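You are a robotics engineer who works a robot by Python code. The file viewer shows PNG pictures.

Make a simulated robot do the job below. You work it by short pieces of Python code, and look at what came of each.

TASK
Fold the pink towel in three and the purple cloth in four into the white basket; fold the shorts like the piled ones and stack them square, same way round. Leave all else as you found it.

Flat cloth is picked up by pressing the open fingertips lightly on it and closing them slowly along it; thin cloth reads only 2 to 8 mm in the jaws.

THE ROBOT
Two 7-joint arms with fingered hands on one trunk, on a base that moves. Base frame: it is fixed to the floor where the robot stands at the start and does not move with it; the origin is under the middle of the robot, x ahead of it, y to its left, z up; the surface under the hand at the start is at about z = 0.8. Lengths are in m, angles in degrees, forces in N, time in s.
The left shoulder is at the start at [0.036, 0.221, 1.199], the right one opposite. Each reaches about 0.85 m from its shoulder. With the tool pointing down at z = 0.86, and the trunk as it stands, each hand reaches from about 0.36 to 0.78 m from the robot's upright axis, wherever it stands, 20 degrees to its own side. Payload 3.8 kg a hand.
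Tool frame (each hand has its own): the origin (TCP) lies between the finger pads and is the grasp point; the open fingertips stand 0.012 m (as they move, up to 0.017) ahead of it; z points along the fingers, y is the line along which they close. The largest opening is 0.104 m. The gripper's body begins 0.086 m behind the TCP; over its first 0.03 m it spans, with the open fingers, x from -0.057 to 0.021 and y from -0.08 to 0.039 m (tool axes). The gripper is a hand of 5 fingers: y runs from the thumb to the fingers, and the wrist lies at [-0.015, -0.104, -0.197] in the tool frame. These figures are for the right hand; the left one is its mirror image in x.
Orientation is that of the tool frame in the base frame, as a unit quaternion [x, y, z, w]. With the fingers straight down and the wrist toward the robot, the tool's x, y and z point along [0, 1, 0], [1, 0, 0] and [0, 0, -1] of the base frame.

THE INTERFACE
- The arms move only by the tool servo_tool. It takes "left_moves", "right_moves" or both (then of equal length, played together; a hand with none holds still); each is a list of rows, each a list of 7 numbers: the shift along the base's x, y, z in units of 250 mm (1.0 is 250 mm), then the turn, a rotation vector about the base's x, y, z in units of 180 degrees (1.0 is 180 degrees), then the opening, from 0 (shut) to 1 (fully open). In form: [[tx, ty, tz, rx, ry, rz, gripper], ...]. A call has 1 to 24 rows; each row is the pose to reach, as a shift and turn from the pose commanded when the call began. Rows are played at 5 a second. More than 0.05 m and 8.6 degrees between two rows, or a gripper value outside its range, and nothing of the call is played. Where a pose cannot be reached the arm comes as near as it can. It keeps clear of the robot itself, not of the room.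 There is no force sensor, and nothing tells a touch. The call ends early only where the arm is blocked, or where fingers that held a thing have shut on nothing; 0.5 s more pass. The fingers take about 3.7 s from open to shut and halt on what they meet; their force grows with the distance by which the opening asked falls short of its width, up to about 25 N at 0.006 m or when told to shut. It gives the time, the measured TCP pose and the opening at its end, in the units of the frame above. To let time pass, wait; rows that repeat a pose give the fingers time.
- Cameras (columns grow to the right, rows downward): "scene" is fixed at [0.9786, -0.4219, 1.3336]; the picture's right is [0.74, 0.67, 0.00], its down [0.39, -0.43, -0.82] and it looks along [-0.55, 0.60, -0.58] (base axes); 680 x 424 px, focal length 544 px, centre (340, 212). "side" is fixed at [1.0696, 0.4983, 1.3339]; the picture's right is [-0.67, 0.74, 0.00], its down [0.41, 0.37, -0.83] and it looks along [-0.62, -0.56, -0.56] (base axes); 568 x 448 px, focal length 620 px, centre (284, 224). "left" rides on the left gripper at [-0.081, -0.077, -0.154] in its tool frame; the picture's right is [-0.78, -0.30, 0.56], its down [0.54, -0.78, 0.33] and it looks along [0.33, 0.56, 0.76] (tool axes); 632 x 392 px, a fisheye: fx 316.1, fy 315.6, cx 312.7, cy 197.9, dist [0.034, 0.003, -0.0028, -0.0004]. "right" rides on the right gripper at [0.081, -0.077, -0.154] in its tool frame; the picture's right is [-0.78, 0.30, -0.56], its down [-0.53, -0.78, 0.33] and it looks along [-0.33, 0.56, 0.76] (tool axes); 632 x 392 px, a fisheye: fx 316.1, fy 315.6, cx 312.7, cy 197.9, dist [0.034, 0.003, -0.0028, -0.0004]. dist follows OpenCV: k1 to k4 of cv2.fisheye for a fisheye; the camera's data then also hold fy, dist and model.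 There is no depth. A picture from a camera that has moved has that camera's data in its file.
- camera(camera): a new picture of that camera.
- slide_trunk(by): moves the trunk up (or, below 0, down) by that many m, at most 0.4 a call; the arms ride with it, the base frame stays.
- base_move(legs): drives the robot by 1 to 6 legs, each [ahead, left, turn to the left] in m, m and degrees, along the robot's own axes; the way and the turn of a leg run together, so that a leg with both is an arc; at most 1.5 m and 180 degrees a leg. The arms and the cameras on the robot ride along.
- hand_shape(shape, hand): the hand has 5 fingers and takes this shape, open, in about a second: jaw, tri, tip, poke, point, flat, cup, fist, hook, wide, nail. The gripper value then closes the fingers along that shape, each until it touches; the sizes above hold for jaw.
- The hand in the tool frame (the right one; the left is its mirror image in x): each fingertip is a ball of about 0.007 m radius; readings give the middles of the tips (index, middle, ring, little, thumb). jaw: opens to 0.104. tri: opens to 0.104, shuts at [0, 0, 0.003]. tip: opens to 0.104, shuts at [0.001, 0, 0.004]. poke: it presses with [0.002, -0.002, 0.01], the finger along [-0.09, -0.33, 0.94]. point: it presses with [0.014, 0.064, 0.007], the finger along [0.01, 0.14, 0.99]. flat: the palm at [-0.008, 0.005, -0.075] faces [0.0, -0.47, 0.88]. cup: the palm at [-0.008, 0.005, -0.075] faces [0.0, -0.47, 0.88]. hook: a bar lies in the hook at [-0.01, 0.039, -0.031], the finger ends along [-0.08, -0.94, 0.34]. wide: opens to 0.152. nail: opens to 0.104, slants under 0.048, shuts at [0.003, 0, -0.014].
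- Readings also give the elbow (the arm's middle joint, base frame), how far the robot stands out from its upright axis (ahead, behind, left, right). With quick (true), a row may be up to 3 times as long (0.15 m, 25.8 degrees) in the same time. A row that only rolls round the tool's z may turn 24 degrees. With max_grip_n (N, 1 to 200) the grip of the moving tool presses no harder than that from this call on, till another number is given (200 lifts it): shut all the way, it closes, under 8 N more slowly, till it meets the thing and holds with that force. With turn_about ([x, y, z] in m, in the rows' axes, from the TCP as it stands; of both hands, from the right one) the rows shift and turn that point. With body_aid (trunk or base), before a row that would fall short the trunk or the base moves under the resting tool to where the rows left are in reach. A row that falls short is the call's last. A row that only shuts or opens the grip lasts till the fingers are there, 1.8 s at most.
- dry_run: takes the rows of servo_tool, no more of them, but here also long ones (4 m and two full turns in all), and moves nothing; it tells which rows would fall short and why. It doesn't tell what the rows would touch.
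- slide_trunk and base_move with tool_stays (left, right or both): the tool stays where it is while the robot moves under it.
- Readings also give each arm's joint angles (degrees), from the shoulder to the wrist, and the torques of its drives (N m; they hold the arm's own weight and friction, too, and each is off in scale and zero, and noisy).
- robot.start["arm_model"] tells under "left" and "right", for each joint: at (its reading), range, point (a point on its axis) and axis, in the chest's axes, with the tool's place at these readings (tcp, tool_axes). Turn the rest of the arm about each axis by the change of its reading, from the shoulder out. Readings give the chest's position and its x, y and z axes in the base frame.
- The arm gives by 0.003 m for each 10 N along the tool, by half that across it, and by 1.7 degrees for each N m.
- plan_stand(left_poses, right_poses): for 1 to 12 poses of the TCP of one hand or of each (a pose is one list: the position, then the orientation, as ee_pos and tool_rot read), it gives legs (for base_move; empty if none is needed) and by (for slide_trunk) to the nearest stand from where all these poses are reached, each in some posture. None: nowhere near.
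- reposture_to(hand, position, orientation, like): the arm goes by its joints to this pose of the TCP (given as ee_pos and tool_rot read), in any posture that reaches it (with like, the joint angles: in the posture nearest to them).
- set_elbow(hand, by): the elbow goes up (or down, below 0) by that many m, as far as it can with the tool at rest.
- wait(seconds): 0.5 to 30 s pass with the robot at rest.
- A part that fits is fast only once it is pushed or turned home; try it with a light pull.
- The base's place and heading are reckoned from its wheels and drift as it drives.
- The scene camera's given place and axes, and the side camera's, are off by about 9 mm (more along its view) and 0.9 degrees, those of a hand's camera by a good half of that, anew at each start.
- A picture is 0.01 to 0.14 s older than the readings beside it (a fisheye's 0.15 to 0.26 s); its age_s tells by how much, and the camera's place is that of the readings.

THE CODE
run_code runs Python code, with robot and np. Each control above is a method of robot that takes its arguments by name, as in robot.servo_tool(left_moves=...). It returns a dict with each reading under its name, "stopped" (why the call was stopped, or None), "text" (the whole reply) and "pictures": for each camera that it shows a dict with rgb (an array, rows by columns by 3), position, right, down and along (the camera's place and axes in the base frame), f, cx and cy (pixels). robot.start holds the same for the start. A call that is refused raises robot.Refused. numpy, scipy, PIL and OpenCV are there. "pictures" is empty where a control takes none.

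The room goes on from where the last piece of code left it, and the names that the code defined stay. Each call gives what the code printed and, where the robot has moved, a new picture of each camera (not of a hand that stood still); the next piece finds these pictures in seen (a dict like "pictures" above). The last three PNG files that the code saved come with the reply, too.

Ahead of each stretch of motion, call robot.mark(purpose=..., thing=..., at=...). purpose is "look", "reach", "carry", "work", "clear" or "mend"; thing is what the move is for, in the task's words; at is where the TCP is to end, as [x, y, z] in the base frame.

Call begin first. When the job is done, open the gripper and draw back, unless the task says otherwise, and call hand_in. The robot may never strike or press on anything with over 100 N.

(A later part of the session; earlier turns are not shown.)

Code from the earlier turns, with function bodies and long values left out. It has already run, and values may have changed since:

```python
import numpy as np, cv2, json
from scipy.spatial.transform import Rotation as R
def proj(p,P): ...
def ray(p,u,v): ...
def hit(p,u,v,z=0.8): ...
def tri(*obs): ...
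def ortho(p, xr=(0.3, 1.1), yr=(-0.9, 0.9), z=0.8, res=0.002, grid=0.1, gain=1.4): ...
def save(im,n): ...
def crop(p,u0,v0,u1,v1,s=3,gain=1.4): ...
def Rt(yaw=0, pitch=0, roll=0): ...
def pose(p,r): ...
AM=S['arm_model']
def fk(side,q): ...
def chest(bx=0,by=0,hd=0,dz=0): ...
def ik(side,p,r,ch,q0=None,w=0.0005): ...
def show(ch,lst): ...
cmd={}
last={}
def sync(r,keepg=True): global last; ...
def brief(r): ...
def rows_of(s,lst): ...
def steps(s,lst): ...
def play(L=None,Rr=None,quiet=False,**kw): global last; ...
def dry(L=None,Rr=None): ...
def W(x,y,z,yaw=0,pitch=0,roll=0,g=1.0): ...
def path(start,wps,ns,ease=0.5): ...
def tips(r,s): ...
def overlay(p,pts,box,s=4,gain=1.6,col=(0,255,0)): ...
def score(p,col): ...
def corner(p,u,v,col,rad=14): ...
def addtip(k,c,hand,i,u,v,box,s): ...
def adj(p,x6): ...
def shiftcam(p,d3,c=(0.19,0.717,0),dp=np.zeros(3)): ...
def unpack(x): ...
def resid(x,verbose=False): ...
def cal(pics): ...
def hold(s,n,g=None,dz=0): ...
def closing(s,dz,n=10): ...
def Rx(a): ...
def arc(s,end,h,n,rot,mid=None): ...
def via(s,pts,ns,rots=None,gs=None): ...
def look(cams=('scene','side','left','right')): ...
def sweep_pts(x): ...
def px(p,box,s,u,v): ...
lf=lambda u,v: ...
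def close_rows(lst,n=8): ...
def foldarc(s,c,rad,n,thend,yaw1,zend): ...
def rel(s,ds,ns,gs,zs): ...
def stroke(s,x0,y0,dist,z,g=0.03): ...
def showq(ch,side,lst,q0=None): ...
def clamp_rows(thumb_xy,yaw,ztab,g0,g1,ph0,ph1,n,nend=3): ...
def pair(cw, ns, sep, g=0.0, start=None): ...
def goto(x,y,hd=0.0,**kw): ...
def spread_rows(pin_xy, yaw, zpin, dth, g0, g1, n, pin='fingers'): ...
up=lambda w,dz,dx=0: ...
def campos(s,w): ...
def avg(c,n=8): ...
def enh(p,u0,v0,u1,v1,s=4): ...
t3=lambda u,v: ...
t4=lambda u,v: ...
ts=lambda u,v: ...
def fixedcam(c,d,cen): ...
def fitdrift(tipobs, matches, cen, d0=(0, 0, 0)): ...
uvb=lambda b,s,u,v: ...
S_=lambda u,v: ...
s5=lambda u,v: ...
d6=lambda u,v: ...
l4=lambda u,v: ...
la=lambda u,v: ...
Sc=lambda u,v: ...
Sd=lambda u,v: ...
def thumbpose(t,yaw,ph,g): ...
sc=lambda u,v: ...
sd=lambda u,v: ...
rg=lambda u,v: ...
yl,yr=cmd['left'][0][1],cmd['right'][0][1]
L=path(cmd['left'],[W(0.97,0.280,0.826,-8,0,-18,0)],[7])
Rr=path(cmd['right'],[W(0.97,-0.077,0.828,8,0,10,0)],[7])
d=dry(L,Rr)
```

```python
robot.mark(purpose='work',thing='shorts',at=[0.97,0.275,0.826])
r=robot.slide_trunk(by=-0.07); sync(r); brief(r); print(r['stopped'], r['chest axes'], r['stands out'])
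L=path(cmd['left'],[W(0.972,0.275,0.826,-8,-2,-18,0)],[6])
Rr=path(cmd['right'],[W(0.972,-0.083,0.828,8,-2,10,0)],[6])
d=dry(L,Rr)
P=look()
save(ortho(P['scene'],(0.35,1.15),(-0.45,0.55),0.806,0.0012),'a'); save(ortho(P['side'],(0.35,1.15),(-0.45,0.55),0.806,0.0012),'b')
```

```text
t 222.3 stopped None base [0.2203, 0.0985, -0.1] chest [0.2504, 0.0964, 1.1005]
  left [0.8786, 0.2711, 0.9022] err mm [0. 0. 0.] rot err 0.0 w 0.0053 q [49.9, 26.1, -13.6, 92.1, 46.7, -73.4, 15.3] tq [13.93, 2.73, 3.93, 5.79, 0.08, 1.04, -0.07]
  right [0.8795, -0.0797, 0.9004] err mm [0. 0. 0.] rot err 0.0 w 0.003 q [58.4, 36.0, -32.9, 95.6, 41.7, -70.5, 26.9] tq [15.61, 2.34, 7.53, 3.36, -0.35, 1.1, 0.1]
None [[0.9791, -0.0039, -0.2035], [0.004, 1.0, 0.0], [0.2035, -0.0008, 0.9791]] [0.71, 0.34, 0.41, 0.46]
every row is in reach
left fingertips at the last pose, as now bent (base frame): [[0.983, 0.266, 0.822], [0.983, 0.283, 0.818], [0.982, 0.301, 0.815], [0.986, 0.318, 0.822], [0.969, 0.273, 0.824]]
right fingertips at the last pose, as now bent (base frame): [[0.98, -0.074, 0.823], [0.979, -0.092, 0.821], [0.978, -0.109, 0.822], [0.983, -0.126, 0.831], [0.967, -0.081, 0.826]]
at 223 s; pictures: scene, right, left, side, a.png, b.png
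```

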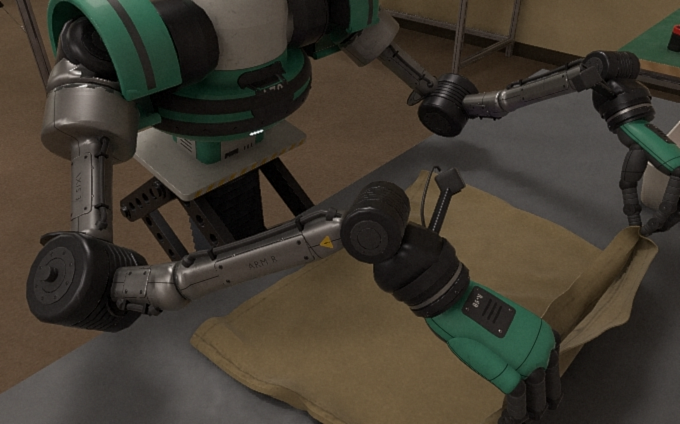

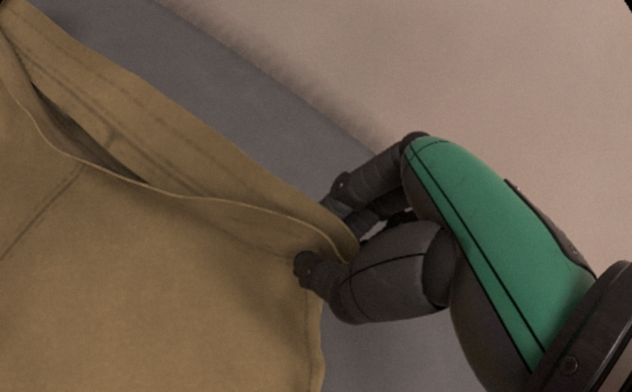

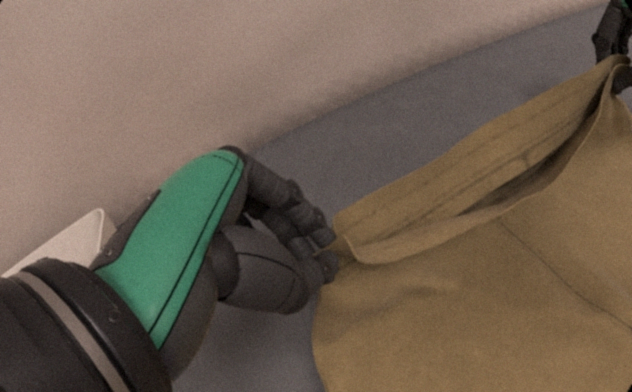

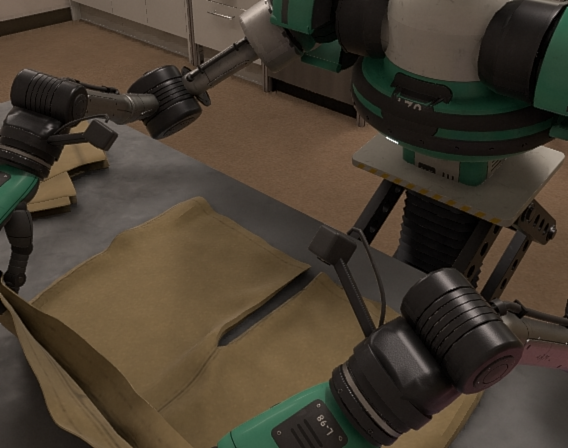

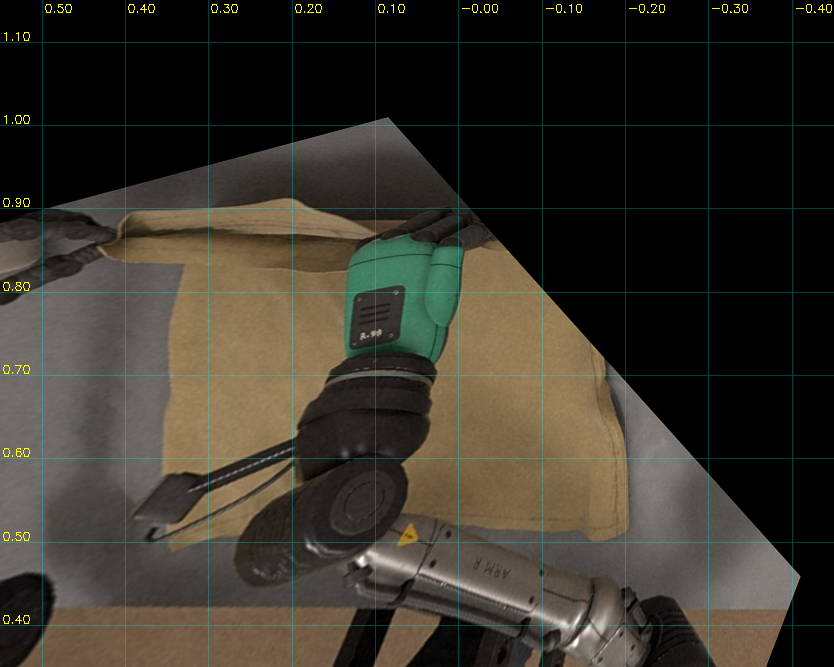

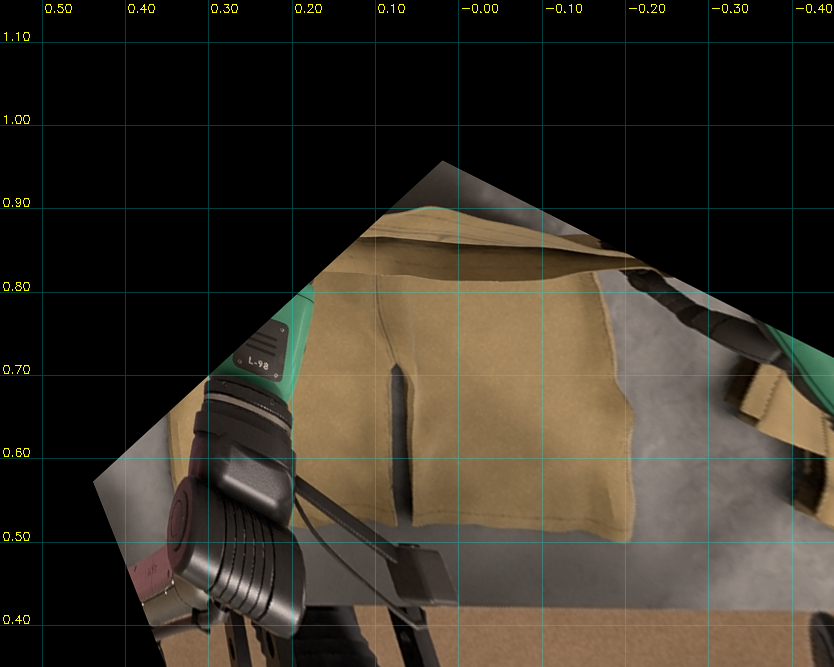

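```python
L=path(cmd['left'],[W(0.945,0.272,0.885,-8,0,-20,0),W(0.975,0.272,0.826,-8,-6,-18,0)],[4,4])
Rr=path(cmd['right'],[W(0.945,-0.084,0.885,8,0,9,0),W(0.975,-0.086,0.828,8,-6,10,0)],[4,4])
d=dry(L,Rr)
if 'every row' in d['text']:
    r=play(L,Rr)
```

```text
every row is in reach
left fingertips at the last pose, as now bent (base frame): [[0.986, 0.263, 0.821], [0.986, 0.28, 0.817], [0.984, 0.298, 0.815], [0.989, 0.315, 0.821], [0.972, 0.27, 0.824]]
right fingertips at the last pose, as now bent (base frame): [[0.983, -0.077, 0.823], [0.981, -0.095, 0.821], [0.981, -0.112, 0.821], [0.986, -0.129, 0.83], [0.97, -0.084, 0.826]]
t 225.0 stopped None base [0.2203, 0.0985, -0.1] chest [0.2512, 0.0963, 1.1006]
  left [0.9757, 0.2719, 0.8241] err mm [ 0.7 -0.1 -1.9] rot err 0.5 w 0.0053 q [82.1, 9.6, -22.4, 25.9, 44.7, -64.9, -3.9] tq [19.05, -0.02, 1.64, 6.99, 0.19, 0.69, -0.06]
  right [0.9751, -0.0856, 0.8261] err mm [ 0.1  0.4 -1.9] rot err 0.3 w 0.003 q [82.9, 11.7, -36.9, 30.6, 48.1, -64.4, 1.1] tq [21.05, 0.48, 3.55, 5.18, 0.0, 0.81, 0.08]
at 225 s; pictures: scene, right, left, side
```

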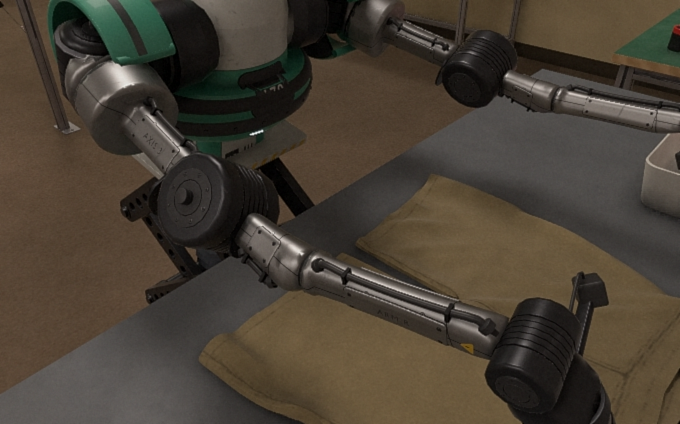

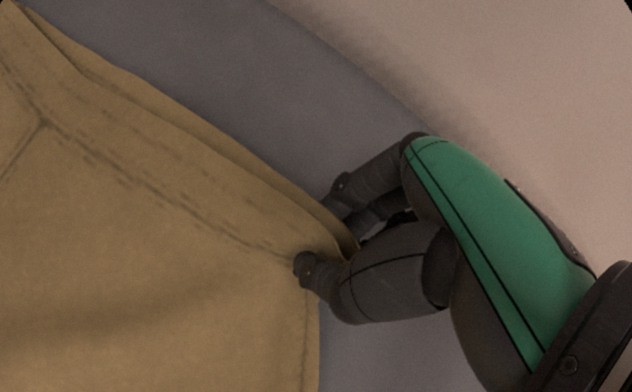

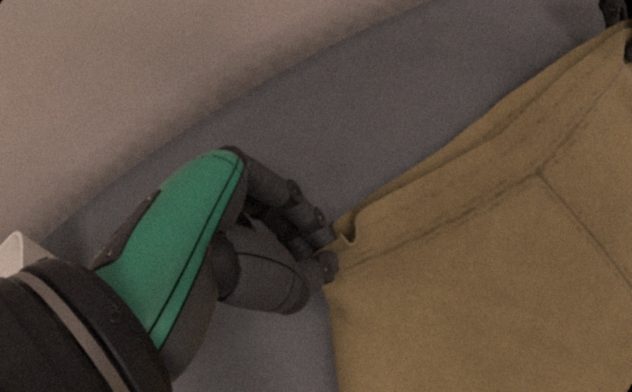

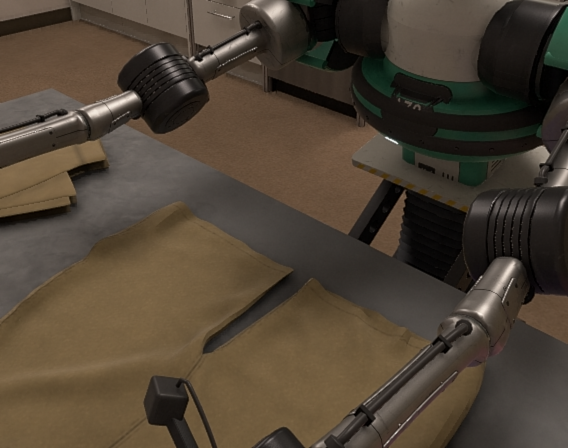

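```python
P=look()
a=ortho(P['scene'],(0.42,1.1),(-0.3,0.45),0.808,0.001); b=ortho(P['side'],(0.42,1.1),(-0.3,0.45),0.808,0.001)
save(np.hstack([a,b]),'a')
a=ortho(P['left'],(0.62,1.12),(-0.3,0.45),0.81,0.001); b=ortho(P['right'],(0.62,1.12),(-0.3,0.45),0.81,0.001)
save(np.hstack([a,b]),'b')
```

```text
at 225 s; pictures: a.png, b.png
```

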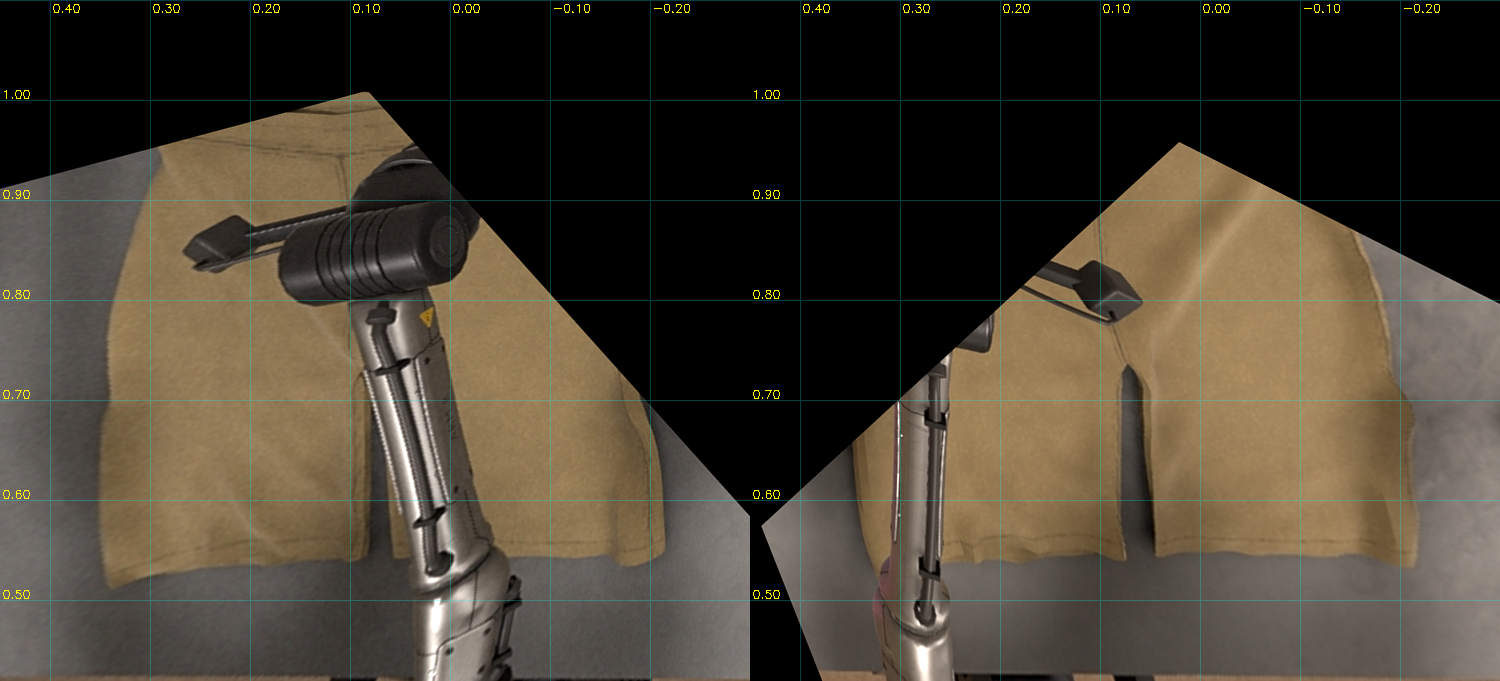

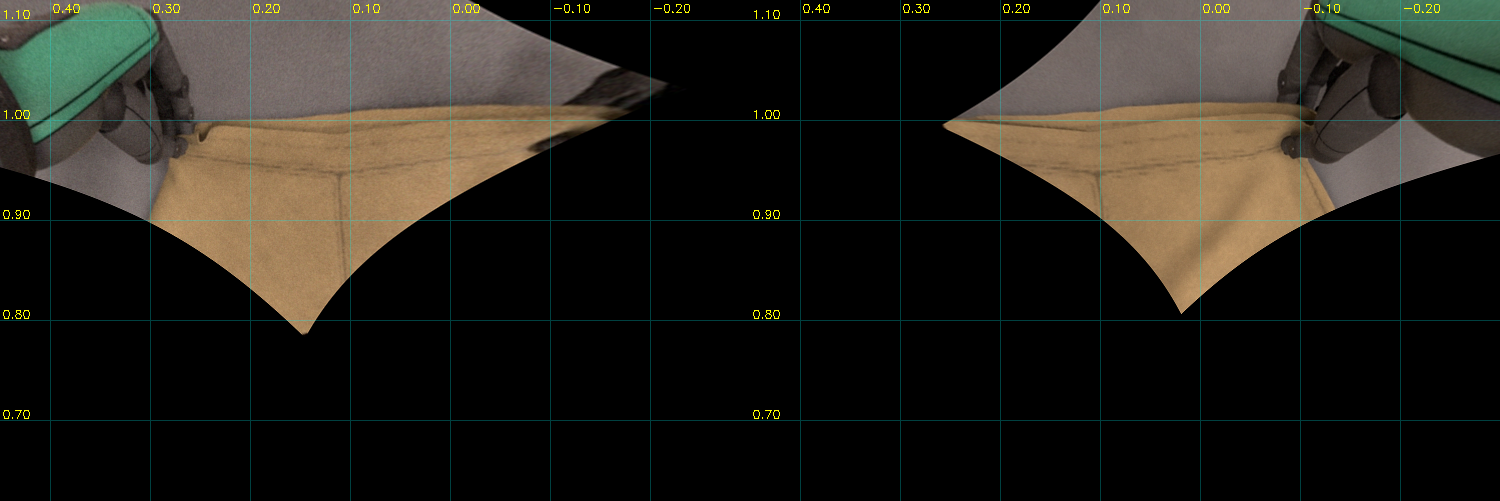

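```python
print(AM['left']['range'],AM['right']['range'])
def chest_at(bx,by,hd,ahead=0.031,z=1.1005,pit=11.7):
    Rz=R.from_euler('z',hd,degrees=True); C=(Rz*R.from_euler('y',pit,degrees=True)).as_matrix()
    return (np.array([bx,by,z])+Rz.apply([ahead,0,0]),C)
def segd(a,b,c,d):
    t=np.linspace(0,1,15)[:,None]; A=a+(b-a)*t; B=c+(d-c)*t
    return np.linalg.norm(A[:,None]-B[None],axis=2).min()
def both(ch,Lp,Rp,qs=None,pr=True):
    out={}
    for s,(p,ypr) in (('left',Lp),('right',Rp)):
        q0=np.array([45,30,-20,85,45,-70,20.]) if qs is None else qs[s]
        q,e,a,pts=ik(s,p,Rt(*ypr),ch,q0); w=(np.array(p),Rt(*ypr),0)
        out[s]=(q,e,a,[pts[1],pts[3],pts[5],np.array(p)],campos(s,w))
    A=out['left'][3];B=out['right'][3]
    dm=min(segd(A[i],A[i+1],B[j],B[j+1]) for i in range(3) for j in range(3))
    dc=min([segd(A[i],A[i+1],out['right'][4],out['right'][4]) for i in range(3)]+[segd(B[i],B[i+1],out['left'][4],out['left'][4]) for i in range(3)])
    if pr:
        for s in out: print('   ',s,out[s][0].round(0),round(out[s][1],4),round(out[s][2],1),'elb',out[s][3][1].round(2),'wr',out[s][3][2].round(2))
        print('    arm-arm %.3f cam %.3f'%(dm,dc))
    return {s:out[s][0] for s in out}
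for hd,bx,by in [(-30,0.2,0.0),(-40,0.19,0.05),(-50,0.19,0.08)]:
    print('== heading',hd)
    qs=both(chest_at(bx,by,hd),((0.975,-0.115,0.815),(-70,-4,0)),((0.565,-0.215,0.815),(-90,-4,0)))
    qs=both(chest_at(bx,by,hd),((0.975,-0.08,0.815),(-70,-16,0)),((0.565,-0.18,0.815),(-90,-16,0)),qs)
    qs=both(chest_at(bx,by,hd),((0.975,-0.03,0.92),(-80,0,0)),((0.565,-0.09,0.97),(-90,0,0)),qs)
    qs=both(chest_at(bx,by+0.28,hd),((0.975,0.25,0.83),(-95,30,0)),((0.555,0.32,0.83),(-80,30,0)),qs)
```

```text
[[-66.0, 170.0], [-23.0, 147.0], [-147.0, 147.0], [2.0, 144.0], [-164.0, 164.0], [-115.0, 115.0], [-172.0, 172.0]] [[-66.0, 170.0], [-23.0, 147.0], [-147.0, 147.0], [2.0, 144.0], [-164.0, 164.0], [-115.0, 115.0], [-172.0, 172.0]]
== heading -30
    left [ 83.  18. -22.  24.  52. -71. -51.] 0.0 0.0 elb [0.65 0.09 1.03] wr [ 0.96 -0.02  1.02]
    right [  96.   13.  -97.  107.   67. -113.  152.] 0.0 0.0 elb [ 0.38 -0.4   1.06] wr [ 0.55 -0.12  1.02]
    arm-arm 0.230 cam 0.229
    left [ 91.  15. -29.  11.  48. -74. -52.] 0.0049 1.6 elb [0.65 0.07 1.06] wr [ 0.96 -0.03  1.03]
    right [  93.   15.  -92.  108.   71. -107.  151.] 0.0 0.0 elb [ 0.37 -0.41  1.05] wr [ 0.55 -0.13  1.03]
    arm-arm 0.227 cam 0.222
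    left [ 84.  30. -18.  37.  61. -90. -59.] 0.0 0.0 elb [0.66 0.15 1.04] wr [0.97 0.08 1.12]
    right [ 129.  -11.  -96.   92.  104. -113.  158.] 0.0 0.0 elb [ 0.41 -0.28  1.22] wr [0.55 0.01 1.17]
    arm-arm 0.171 cam 0.178
    left [  80.   29.    6.   11.   71.  -87. -100.] 0.0127 4.1 elb [0.66 0.44 1.03] wr [0.98 0.44 0.95]
    right [ 105.  -21. -103.   98.   71. -113.  161.] 0.0691 28.0 elb [0.44 0.04 1.1 ] wr [0.48 0.35 1.02]
    arm-arm 0.096 cam 0.118
== heading -40
    left [ 76.  28. -21.  34.  53. -73. -45.] 0.0 0.0 elb [0.66 0.11 1.01] wr [ 0.96 -0.02  1.02]
    right [  90.    7.  -92.   97.   56. -113.  135.] 0.0 0.0 elb [ 0.32 -0.36  1.03] wr [ 0.55 -0.12  1.02]
    arm-arm 0.255 cam 0.245
    left [ 90.  24. -30.  11.  50. -75. -50.] 0.0012 0.4 elb [0.66 0.08 1.06] wr [ 0.97 -0.03  1.03]
    right [  87.    9.  -86.   98.   61. -109.  135.] 0.0 0.0 elb [ 0.31 -0.36  1.02] wr [ 0.55 -0.13  1.03]
    arm-arm 0.239 cam 0.231
    left [ 78.  41. -17.  46.  65. -89. -53.] 0.0 0.0 elb [0.67 0.18 1.03] wr [0.97 0.08 1.12]
    right [ 126.  -14.  -94.   88.   94. -113.  146.] 0.0 0.0 elb [ 0.36 -0.25  1.2 ] wr [0.55 0.01 1.17]
    arm-arm 0.194 cam 0.205
    left [ 78.  38.  -1.  11.  82. -87. -99.] 0.0065 2.1 elb [0.67 0.45 1.03] wr [0.99 0.44 0.95]
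    right [ 101.  -21. -103.  100.   58. -113.  151.] 0.0655 27.2 elb [0.39 0.05 1.08] wr [0.46 0.36 1.01]
    arm-arm 0.113 cam 0.116
== heading -50
    left [ 65.  41. -16.  48.  57. -74. -38.] 0.0 0.0 elb [0.67 0.14 0.98] wr [ 0.96 -0.02  1.02]
    right [  84.   -2.  -86.   87.   44. -113.  121.] 0.0 0.0 elb [ 0.27 -0.3   1.01] wr [ 0.55 -0.12  1.02]
    arm-arm 0.274 cam 0.263
    left [ 74.  40. -22.  38.  51. -82. -40.] 0.0 0.0 elb [0.68 0.12 1.01] wr [ 0.97 -0.03  1.03]
    right [  80.   -2.  -80.   88.   50. -111.  121.] 0.0 0.0 elb [ 0.27 -0.3   0.99] wr [ 0.55 -0.13  1.03]
    arm-arm 0.271 cam 0.255
    left [ 64.  52.  -6.  56.  67. -90. -48.] 0.0 0.0 elb [0.68 0.19 1.01] wr [0.97 0.08 1.12]
    right [ 123.  -20.  -91.   82.   87. -113.  137.] 0.0 0.0 elb [ 0.32 -0.22  1.19] wr [0.55 0.01 1.17]
    arm-arm 0.198 cam 0.222
    left [ 64.  46.  10.  23.  85. -89. -93.] 0.0 0.0 elb [0.68 0.45 0.99] wr [1.01 0.44 0.95]
    right [  91.  -21. -103.  102.   39. -113.  138.] 0.0649 28.6 elb [0.33 0.05 1.04] wr [0.44 0.36 0.99]
    arm-arm 0.122 cam 0.092
at 225 s; pictures: none, as the robot has not moved
```

```python
import itertools,time
def chest_z(bx,by,hd,z): return chest_at(bx,by,hd,ahead=np.interp(z,[1.0,1.1005,1.175,1.22],[0.064,0.031,0.004,-0.012]),z=z,pit=np.interp(z,[1.0,1.1005,1.175,1.22],[18.4,11.7,6.7,3.7]))
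def feas(s,ch,p,ypr,q0=None):
    q,e,a,pts=ik(s,p,Rt(*ypr),ch,q0)
    ok=e<0.002 and a<1.5
    return ok,q,pts
t0=time.time()
res=[]
for z in (1.1005,1.175):
  for hd in (0,-15,-30,-45):
    for yawR,pR in ((-70,25),(-70,0),(90,-20),(70,-20)):
        row=''
        for by in np.arange(0.2,0.66,0.05):
            ch=chest_z(0.2,by,hd,z)
            okR,qR,ptsR=feas('right',ch,(0.585,0.315,0.83),(yawR,pR,0),np.array([45,30,-20,85,45,-70,20.]))
            okL,qL,ptsL=feas('left',ch,(0.955,0.255,0.83),(-80,20,0),np.array([70,30,-20,45,45,-70,-50.]))
            row+={(1,1):'B',(1,0):'R',(0,1):'L',(0,0):'.'}[(int(okR),int(okL))]
        print(z,hd,yawR,pR,row)
print(time.time()-t0)
```

```text
1.1005 0 -70 25 ....RRRRRR
1.1005 0 -70 0 RR.RRRRRRR
1.1005 0 90 -20 RRRRRRRRRR
1.1005 0 70 -20 RRRRRRRRRR
1.1005 -15 -70 25 LL...RRRRR
1.1005 -15 -70 0 LLRRRRRRRR
1.1005 -15 90 -20 BBRRRRRRRR
1.1005 -15 70 -20 BBRRRRRRRR
1.1005 -30 -70 25 LLLLLBRRRR
1.1005 -30 -70 0 LLLBBBRRRR
1.1005 -30 90 -20 LBBBBBRRRR
1.1005 -30 70 -20 LBBBBBRRRR
1.1005 -45 -70 25 LLLLLLBBBR
1.1005 -45 -70 0 LLLLLBBBBR
1.1005 -45 90 -20 LLLBBBBBBR
1.1005 -45 70 -20 LLLBBBBBBR
1.175 0 -70 25 ....RRRRRR
1.175 0 -70 0 ....RRRRRR
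1.175 0 90 -20 RRRRRRRRRR
1.175 0 70 -20 RRRRRRRRRR
1.175 -15 -70 25 ....RRRRRR
1.175 -15 -70 0 ....RRRRRR
1.175 -15 90 -20 RRRRRRRRRR
1.175 -15 70 -20 RRRRRRRRRR
1.175 -30 -70 25 LLL..RRRRR
1.175 -30 -70 0 LLL.RRRRRR
1.175 -30 90 -20 LBBRRRRRRR
1.175 -30 70 -20 LBBRRRRRRR
1.175 -45 -70 25 LLLLLBBRRR
1.175 -45 -70 0 LLLLBBBRRR
1.175 -45 90 -20 LLLBBBBRRR
1.175 -45 70 -20 LLLBBBBRRR
70.92986130714417
at 225 s; pictures: none, as the robot has not moved
```

```python
for hd,bx,by,D in [(-30,0.205,0.0,0.28),(-36,0.205,0.03,0.28)]:
    print('== heading',hd)
    qs={'left':np.array([70,30,-20,45,45,-70,-50.]),'right':np.array([45,30,-20,85,45,-70,-40.])}
    qs=both(chest_at(bx,by,hd),((0.965,-0.115,0.815),(-75,-4,0)),((0.585,-0.215,0.815),(90,4,0)),qs)
    qs=both(chest_at(bx,by,hd),((0.96,-0.085,0.815),(-75,-14,0)),((0.585,-0.18,0.815),(90,16,0)),qs)
    qs=both(chest_at(bx,by,hd),((0.96,-0.05,0.92),(-80,0,0)),((0.585,-0.09,0.97),(85,0,0)),qs)
    qs=both(chest_at(bx,by+D,hd),((0.96,0.25,0.83),(-90,30,0)),((0.585,0.32,0.83),(75,-20,0)),qs)
```

```text
== heading -30
    left [ 78.  19. -19.  33.  51. -76. -53.] 0.0 0.0 elb [0.65 0.1  1.01] wr [ 0.96 -0.02  1.02]
    right [  49.   14.  -35.   94.   76. -104.  -65.] 0.0 0.0 elb [ 0.3  -0.37  0.88] wr [ 0.6  -0.33  1.  ]
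    arm-arm 0.368 cam 0.347
    left [ 82.  19. -23.  27.  46. -81. -52.] 0.0 0.0 elb [0.65 0.09 1.02] wr [ 0.96 -0.03  1.03]
    right [  45.   11.  -32.   92.   82. -100.  -67.] 0.0 0.0 elb [ 0.29 -0.35  0.86] wr [ 0.6  -0.33  0.98]
    arm-arm 0.348 cam 0.345
    left [ 77.  28. -13.  49.  57. -92. -53.] 0.0 0.0 elb [0.66 0.15 1.01] wr [0.96 0.06 1.12]
    right [  65.   -4.  -39.  100.   74. -109.  -33.] 0.0 0.0 elb [ 0.39 -0.31  0.94] wr [ 0.59 -0.2   1.17]
    arm-arm 0.247 cam 0.313
    left [ 69.  29.   6.  28.  77. -88. -90.] 0.0 0.0 elb [0.65 0.45 0.98] wr [0.98 0.44 0.95]
    right [ 62. -18. -68.  85.  51. -99. -18.] 0.0 0.0 elb [0.4  0.05 0.93] wr [0.59 0.29 1.05]
    arm-arm 0.148 cam 0.125
== heading -36
    left [ 72.  25. -17.  42.  52. -78. -48.] 0.0 0.0 elb [0.66 0.12 0.99] wr [ 0.96 -0.02  1.02]
    right [  54.    8.  -36.   85.   75. -106.  -71.] 0.0 0.0 elb [ 0.29 -0.33  0.89] wr [ 0.6  -0.33  1.  ]
    arm-arm 0.376 cam 0.347
    left [ 76.  25. -21.  38.  47. -84. -46.] 0.0 0.0 elb [0.66 0.11 1.  ] wr [ 0.96 -0.03  1.03]
    right [  49.    5.  -33.   83.   80. -104.  -73.] 0.0 0.0 elb [ 0.29 -0.31  0.88] wr [ 0.6  -0.33  0.98]
    arm-arm 0.354 cam 0.345
    left [ 72.  34. -10.  55.  59. -93. -49.] 0.0 0.0 elb [0.67 0.16 1.  ] wr [0.96 0.06 1.12]
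    right [  66.   -8.  -39.   94.   74. -112.  -39.] 0.0 0.0 elb [ 0.37 -0.29  0.94] wr [ 0.59 -0.2   1.17]
    arm-arm 0.261 cam 0.313
    left [ 59.  32.  11.  41.  79. -87. -83.] 0.0 0.0 elb [0.65 0.46 0.95] wr [0.98 0.44 0.95]
    right [  61.  -20.  -68.   84.   51. -100.  -24.] 0.0 0.0 elb [0.38 0.07 0.93] wr [0.59 0.29 1.05]
    arm-arm 0.160 cam 0.135
at 225 s; pictures: none, as the robot has not moved
```

```python
def tobase(w,b_from,b_to):
    # pose given in the world for base b_from -> same robot-relative pose for base b_to
    Rz=R.from_euler('z',b_to[2]-b_from[2],degrees=True)
    return (Rz.apply(w[0]-[b_from[0],b_from[1],0])+[b_to[0],b_to[1],0],Rz*w[1],w[2])
B0=(0.205,0.01,-32); Bn=tuple(last['robot x, y, heading'])
preL=tobase(W(0.94,-0.09,0.95,-75,5,0,0.8),B0,Bn); preR=tobase(W(0.585,-0.2,0.95,88,0,0,0.8),B0,Bn)
print(preL[0],preR[0])
L0=path(cmd['left'],[W(0.982,0.274,0.832,-8,-4,-18,0.5)],[5]); R0=path(cmd['right'],[W(0.984,-0.088,0.834,8,-4,10,0.5)],[5])
L1=path(L0[-1],[W(0.975,0.29,0.90,-14,2,-14,0.6),preL],[3,13]); R1=path(R0[-1],[W(0.97,-0.09,0.91,16,2,8,0.6),preR],[3,13])
L=L0+L1; Rr=R0+R1
print(steps('left',L),steps('right',Rr),min(np.linalg.norm(campos('left',a)-campos('right',b)) for a,b in zip(L,Rr)))
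d=dry(L,Rr)
```

```text
[0.8971 0.402  0.95  ] [0.6539 0.121  0.95  ]
(np.float64(0.02804242768852631), np.float64(3.1406996507483202)) (np.float64(0.048779868293367154), np.float64(7.999428605312673)) 0.2936259506724293
every row is in reach
left fingertips at the last pose, as now bent (base frame): [[0.903, 0.39, 0.945], [0.913, 0.404, 0.946], [0.921, 0.419, 0.948], [0.932, 0.429, 0.96], [0.894, 0.403, 0.947]]
right fingertips at the last pose, as now bent (base frame): [[0.642, 0.126, 0.944], [0.66, 0.132, 0.945], [0.675, 0.137, 0.948], [0.688, 0.147, 0.96], [0.654, 0.117, 0.947]]
at 225 s; pictures: scene, side
```

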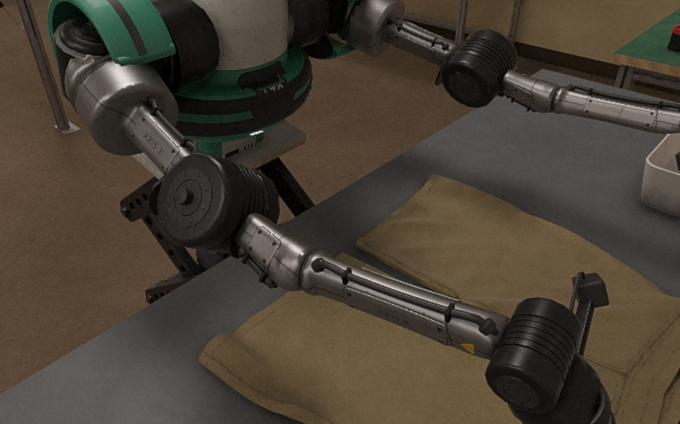

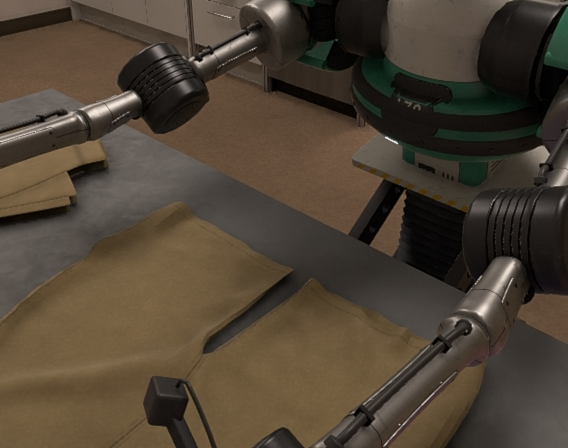

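```python
robot.mark(purpose='clear',thing='shorts',at=[0.975,0.29,0.90])
r=play(L[:8],Rr[:8])
P=look()
a=ortho(P['left'],(0.62,1.12),(-0.3,0.45),0.81,0.001); b=ortho(P['right'],(0.62,1.12),(-0.3,0.45),0.81,0.001)
save(np.hstack([a,b]),'b')
```

```text
t 228.0 stopped None base [0.2203, 0.0985, -0.1] chest [0.2515, 0.0963, 1.1006]
  left [0.9769, 0.29, 0.8979] err mm [ 1.9  0.  -2.1] rot err 0.5 w 0.0623 q [78.6, 15.5, -20.9, 44.6, 45.8, -71.3, -6.1] tq [18.35, 0.56, 2.81, 6.69, 0.35, 0.71, 0.01]
  right [0.9695, -0.0904, 0.9089] err mm [-0.5 -0.4 -1.1] rot err 0.4 w 0.0608 q [80.7, 19.0, -33.8, 49.9, 50.5, -70.8, -2.0] tq [20.78, 0.25, 5.32, 4.6, 0.28, 0.93, 0.02]
at 228 s; pictures: scene, right, left, side, b.png
```

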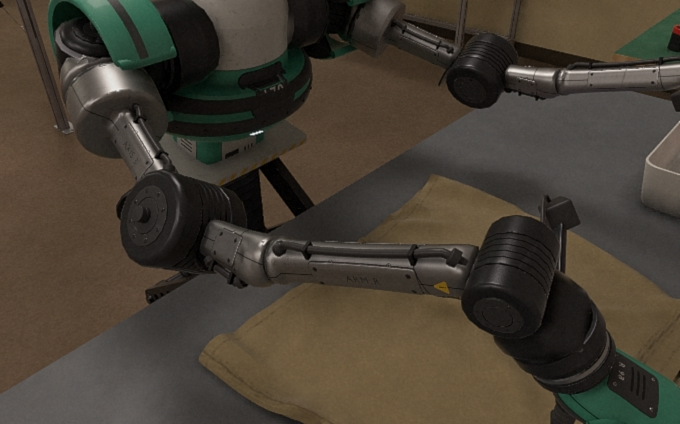

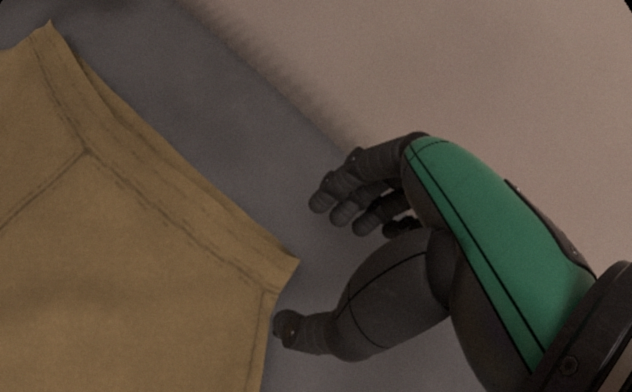

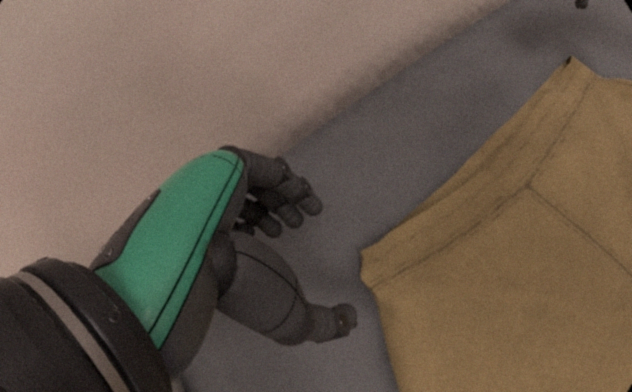

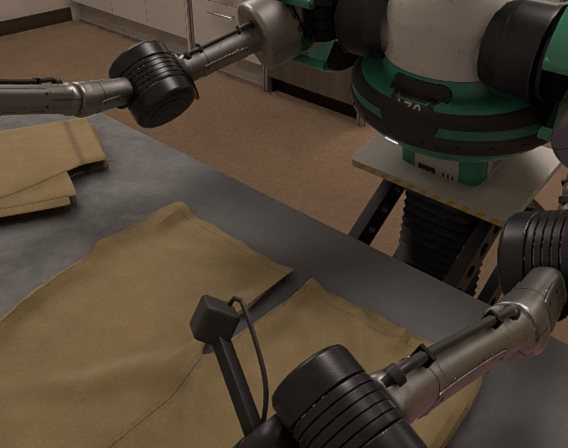

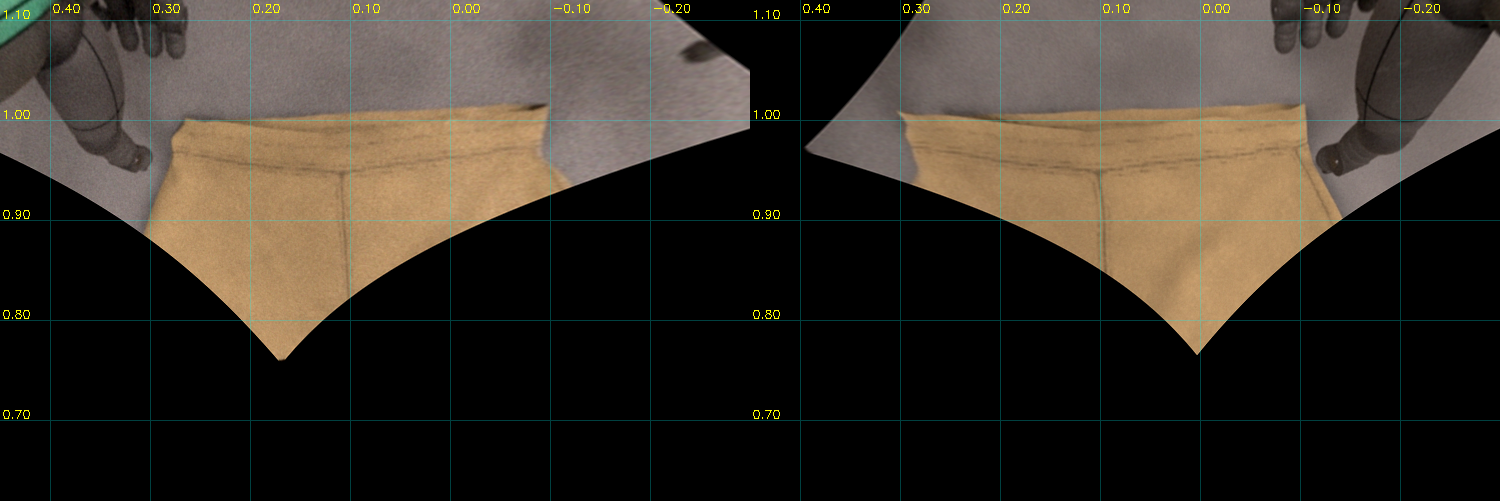

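```python
Pflat=P
robot.mark(purpose='reach',thing='shorts',at=[0.94,-0.09,0.95])
r=play(L[8:],Rr[8:])
r=goto(*B0)
print(r['stands out'],r['left_elbow'],r['right_elbow'])
P=look()
a=ortho(P['scene'],(0.42,1.1),(-0.3,0.45),0.808,0.001); b=ortho(P['side'],(0.42,1.1),(-0.3,0.45),0.808,0.001)
save(np.hstack([a,b]),'a')
a=ortho(P['left'],(0.42,1.1),(-0.35,0.4),0.81,0.001); b=ortho(P['right'],(0.42,1.1),(-0.35,0.4),0.81,0.001)
save(np.hstack([a,b]),'b')
```

```text
t 232.0 stopped None base [0.2203, 0.0985, -0.1] chest [0.2514, 0.0964, 1.1011]
  left [0.8988, 0.4016, 0.9476] err mm [ 1.7 -0.4 -2.4] rot err 0.6 w 0.0836 q [72.1, 31.4, -13.9, 62.3, 61.7, -88.5, -39.1] tq [16.12, 2.79, 3.51, 6.09, 0.52, 0.67, 0.0]
  right [0.6538, 0.1218, 0.9483] err mm [-0.1  0.8 -1.7] rot err 0.5 w 0.0836 q [74.9, 17.3, -47.8, 94.8, 94.9, -100.5, -48.2] tq [16.11, -0.77, 7.18, 2.46, 0.61, 0.72, 0.13]
t 234.3 stopped None base [0.1825, 0.0158, -33.1] chest [0.2073, -0.0001, 1.1015]
  left [0.9172, -0.0934, 0.9479] err mm [0. 0. 0.] rot err 0.0 w 0.0836 q [72.2, 31.4, -14.0, 62.3, 61.6, -88.7, -39.0] tq [16.33, 3.04, 3.63, 6.13, 0.49, 0.66, 0.03]
  right [0.5601, -0.1964, 0.9484] err mm [0. 0. 0.] rot err 0.0 w 0.0836 q [74.9, 17.2, -47.8, 94.8, 94.9, -100.5, -48.1] tq [15.58, -0.96, 7.26, 1.85, 0.67, 0.69, 0.09]
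[0.75, 0.36, 0.46, 0.36] [0.6369, 0.16, 0.994] [0.305, -0.405, 0.9819]
at 234 s; pictures: scene, right, left, side, a.png, b.png
```

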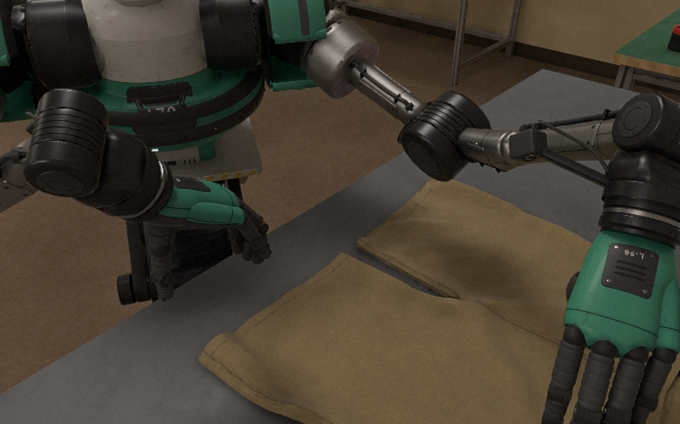

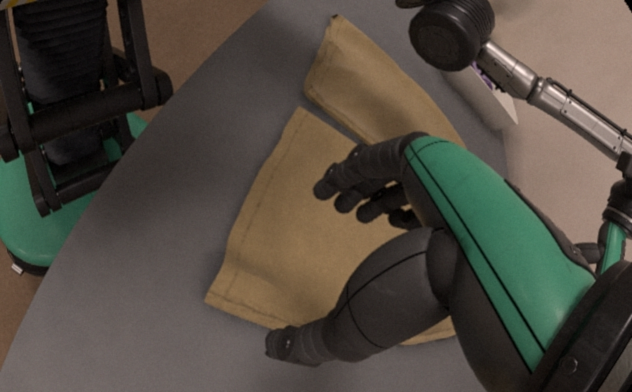

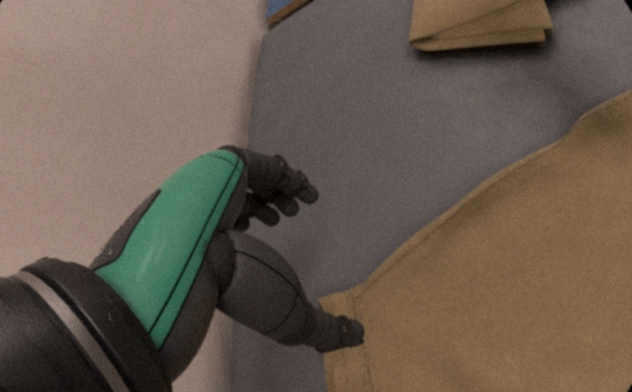

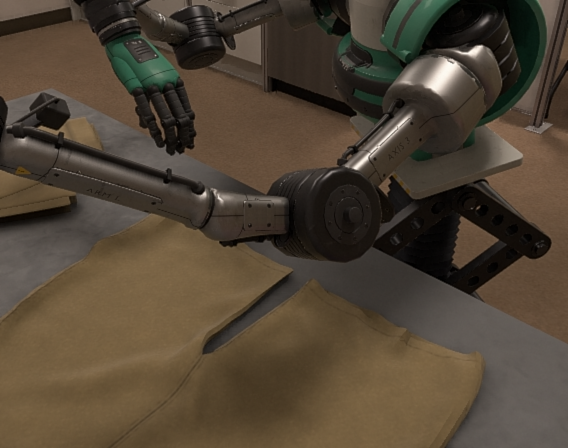

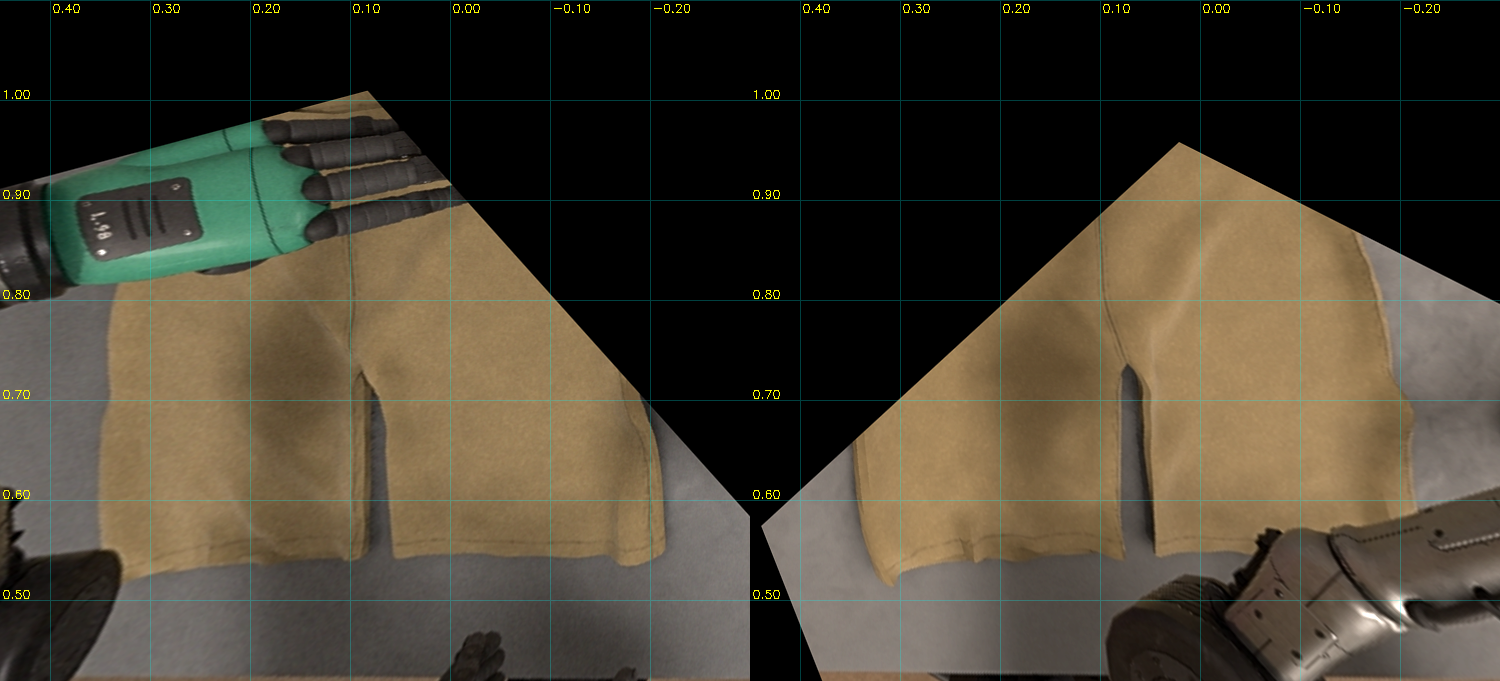

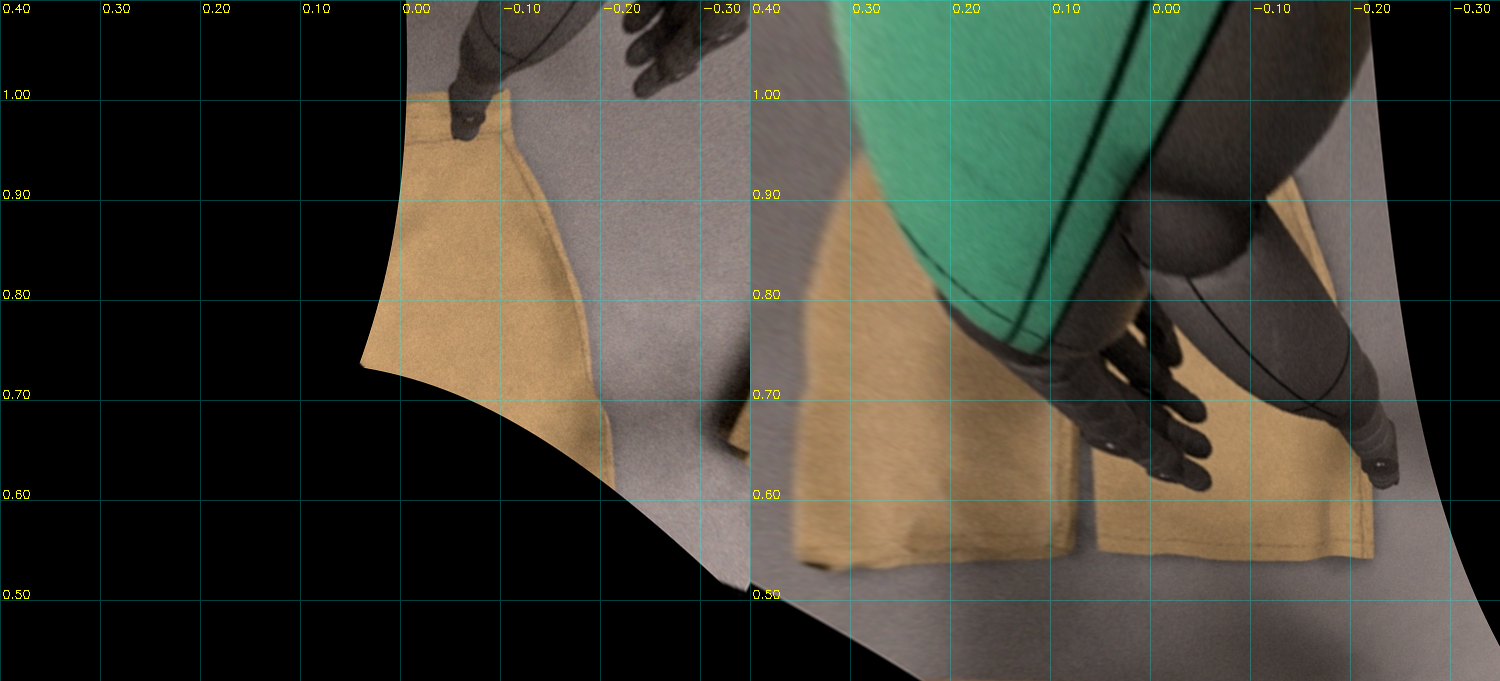

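```python
def goto(x,y,hd=0.0,**kw):
    bx,by,h=last['robot x, y, heading']; d=R.from_euler('z',-h,degrees=True).apply([x-bx,y-by,0])[:2]
    th=np.radians(hd-h)
    if abs(th)>1e-3: d=np.linalg.solve(np.array([[np.sin(th),-(1-np.cos(th))],[1-np.cos(th),np.sin(th)]])/th,d)
    r=robot.base_move(legs=[[float(d[0]),float(d[1]),float(hd-h)]],**kw); sync(r); brief(r); return r
def rclamp_rows(fing_xy,yaw,ztab,g0,g1,ph0,ph1,n,nend=3):
    out=[]
    for i in range(n+1):
        g=g0+(g1-g0)*i/n; ph=ph0+(ph1-ph0)*i/n; w=0.104*g; r_=Rt(yaw,ph)
        f=r_.apply([0,w/2+0.007,0.004]); t=r_.apply([0,-w/2-0.007,0.0025])
        out.append((np.array([fing_xy[0]-f[0],fing_xy[1]-f[1],ztab+0.007-t[2]]),r_,g))
    p,r_,g=out[-1]
    return out+[(p,r_,g1*(1-(k+1)/nend)) for k in range(nend)]
CL=clamp_rows((0.970,-0.068),-72,0.7995,0.62,0.15,4.5,15,8)
CR=rclamp_rows((0.577,-0.178),90,0.8025,0.65,0.15,6.5,18,8)
print(CL[0][0],CL[-1][0],CR[0][0],CR[-1][0])
L=path(cmd['left'],[up(CL[0],0.02)],[6])+CL; Rr=path(cmd['right'],[up(CR[0],0.02)],[6])+CR
d=dry(L,Rr)
save(enh(P['right'],160,0,500,392,3),'a'); save(enh(P['scene'],170,170,520,424,4),'b')
```

```text
[ 0.9821 -0.1054  0.8136] [ 0.9746 -0.0822  0.8142] [ 0.577  -0.219   0.8166] [ 0.577  -0.1933  0.8165]
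left hand would fall short: row 5, 6, 7, 8, 9, 10, 11, 12, 13, 14, 15, 16, 17, 18 (row 5: the arm is stretched; short by 0.006 m and 0.0 degrees; the last pose is in reach with the trunk moved by -0.05 m; with body_aid the robot looks for a place from which the rows are in reach)
left fingertips at the last pose, as now bent (base frame): [[0.983, -0.127, 0.798], [0.999, -0.122, 0.798], [1.015, -0.118, 0.801], [1.031, -0.116, 0.817], [0.96, -0.036, 0.824]]
right fingertips at the last pose, as now bent (base frame): [[0.57, -0.146, 0.827], [0.587, -0.145, 0.828], [0.604, -0.146, 0.832], [0.619, -0.15, 0.846], [0.576, -0.24, 0.798]]
at 234 s; pictures: scene, side, a.png, b.png
```

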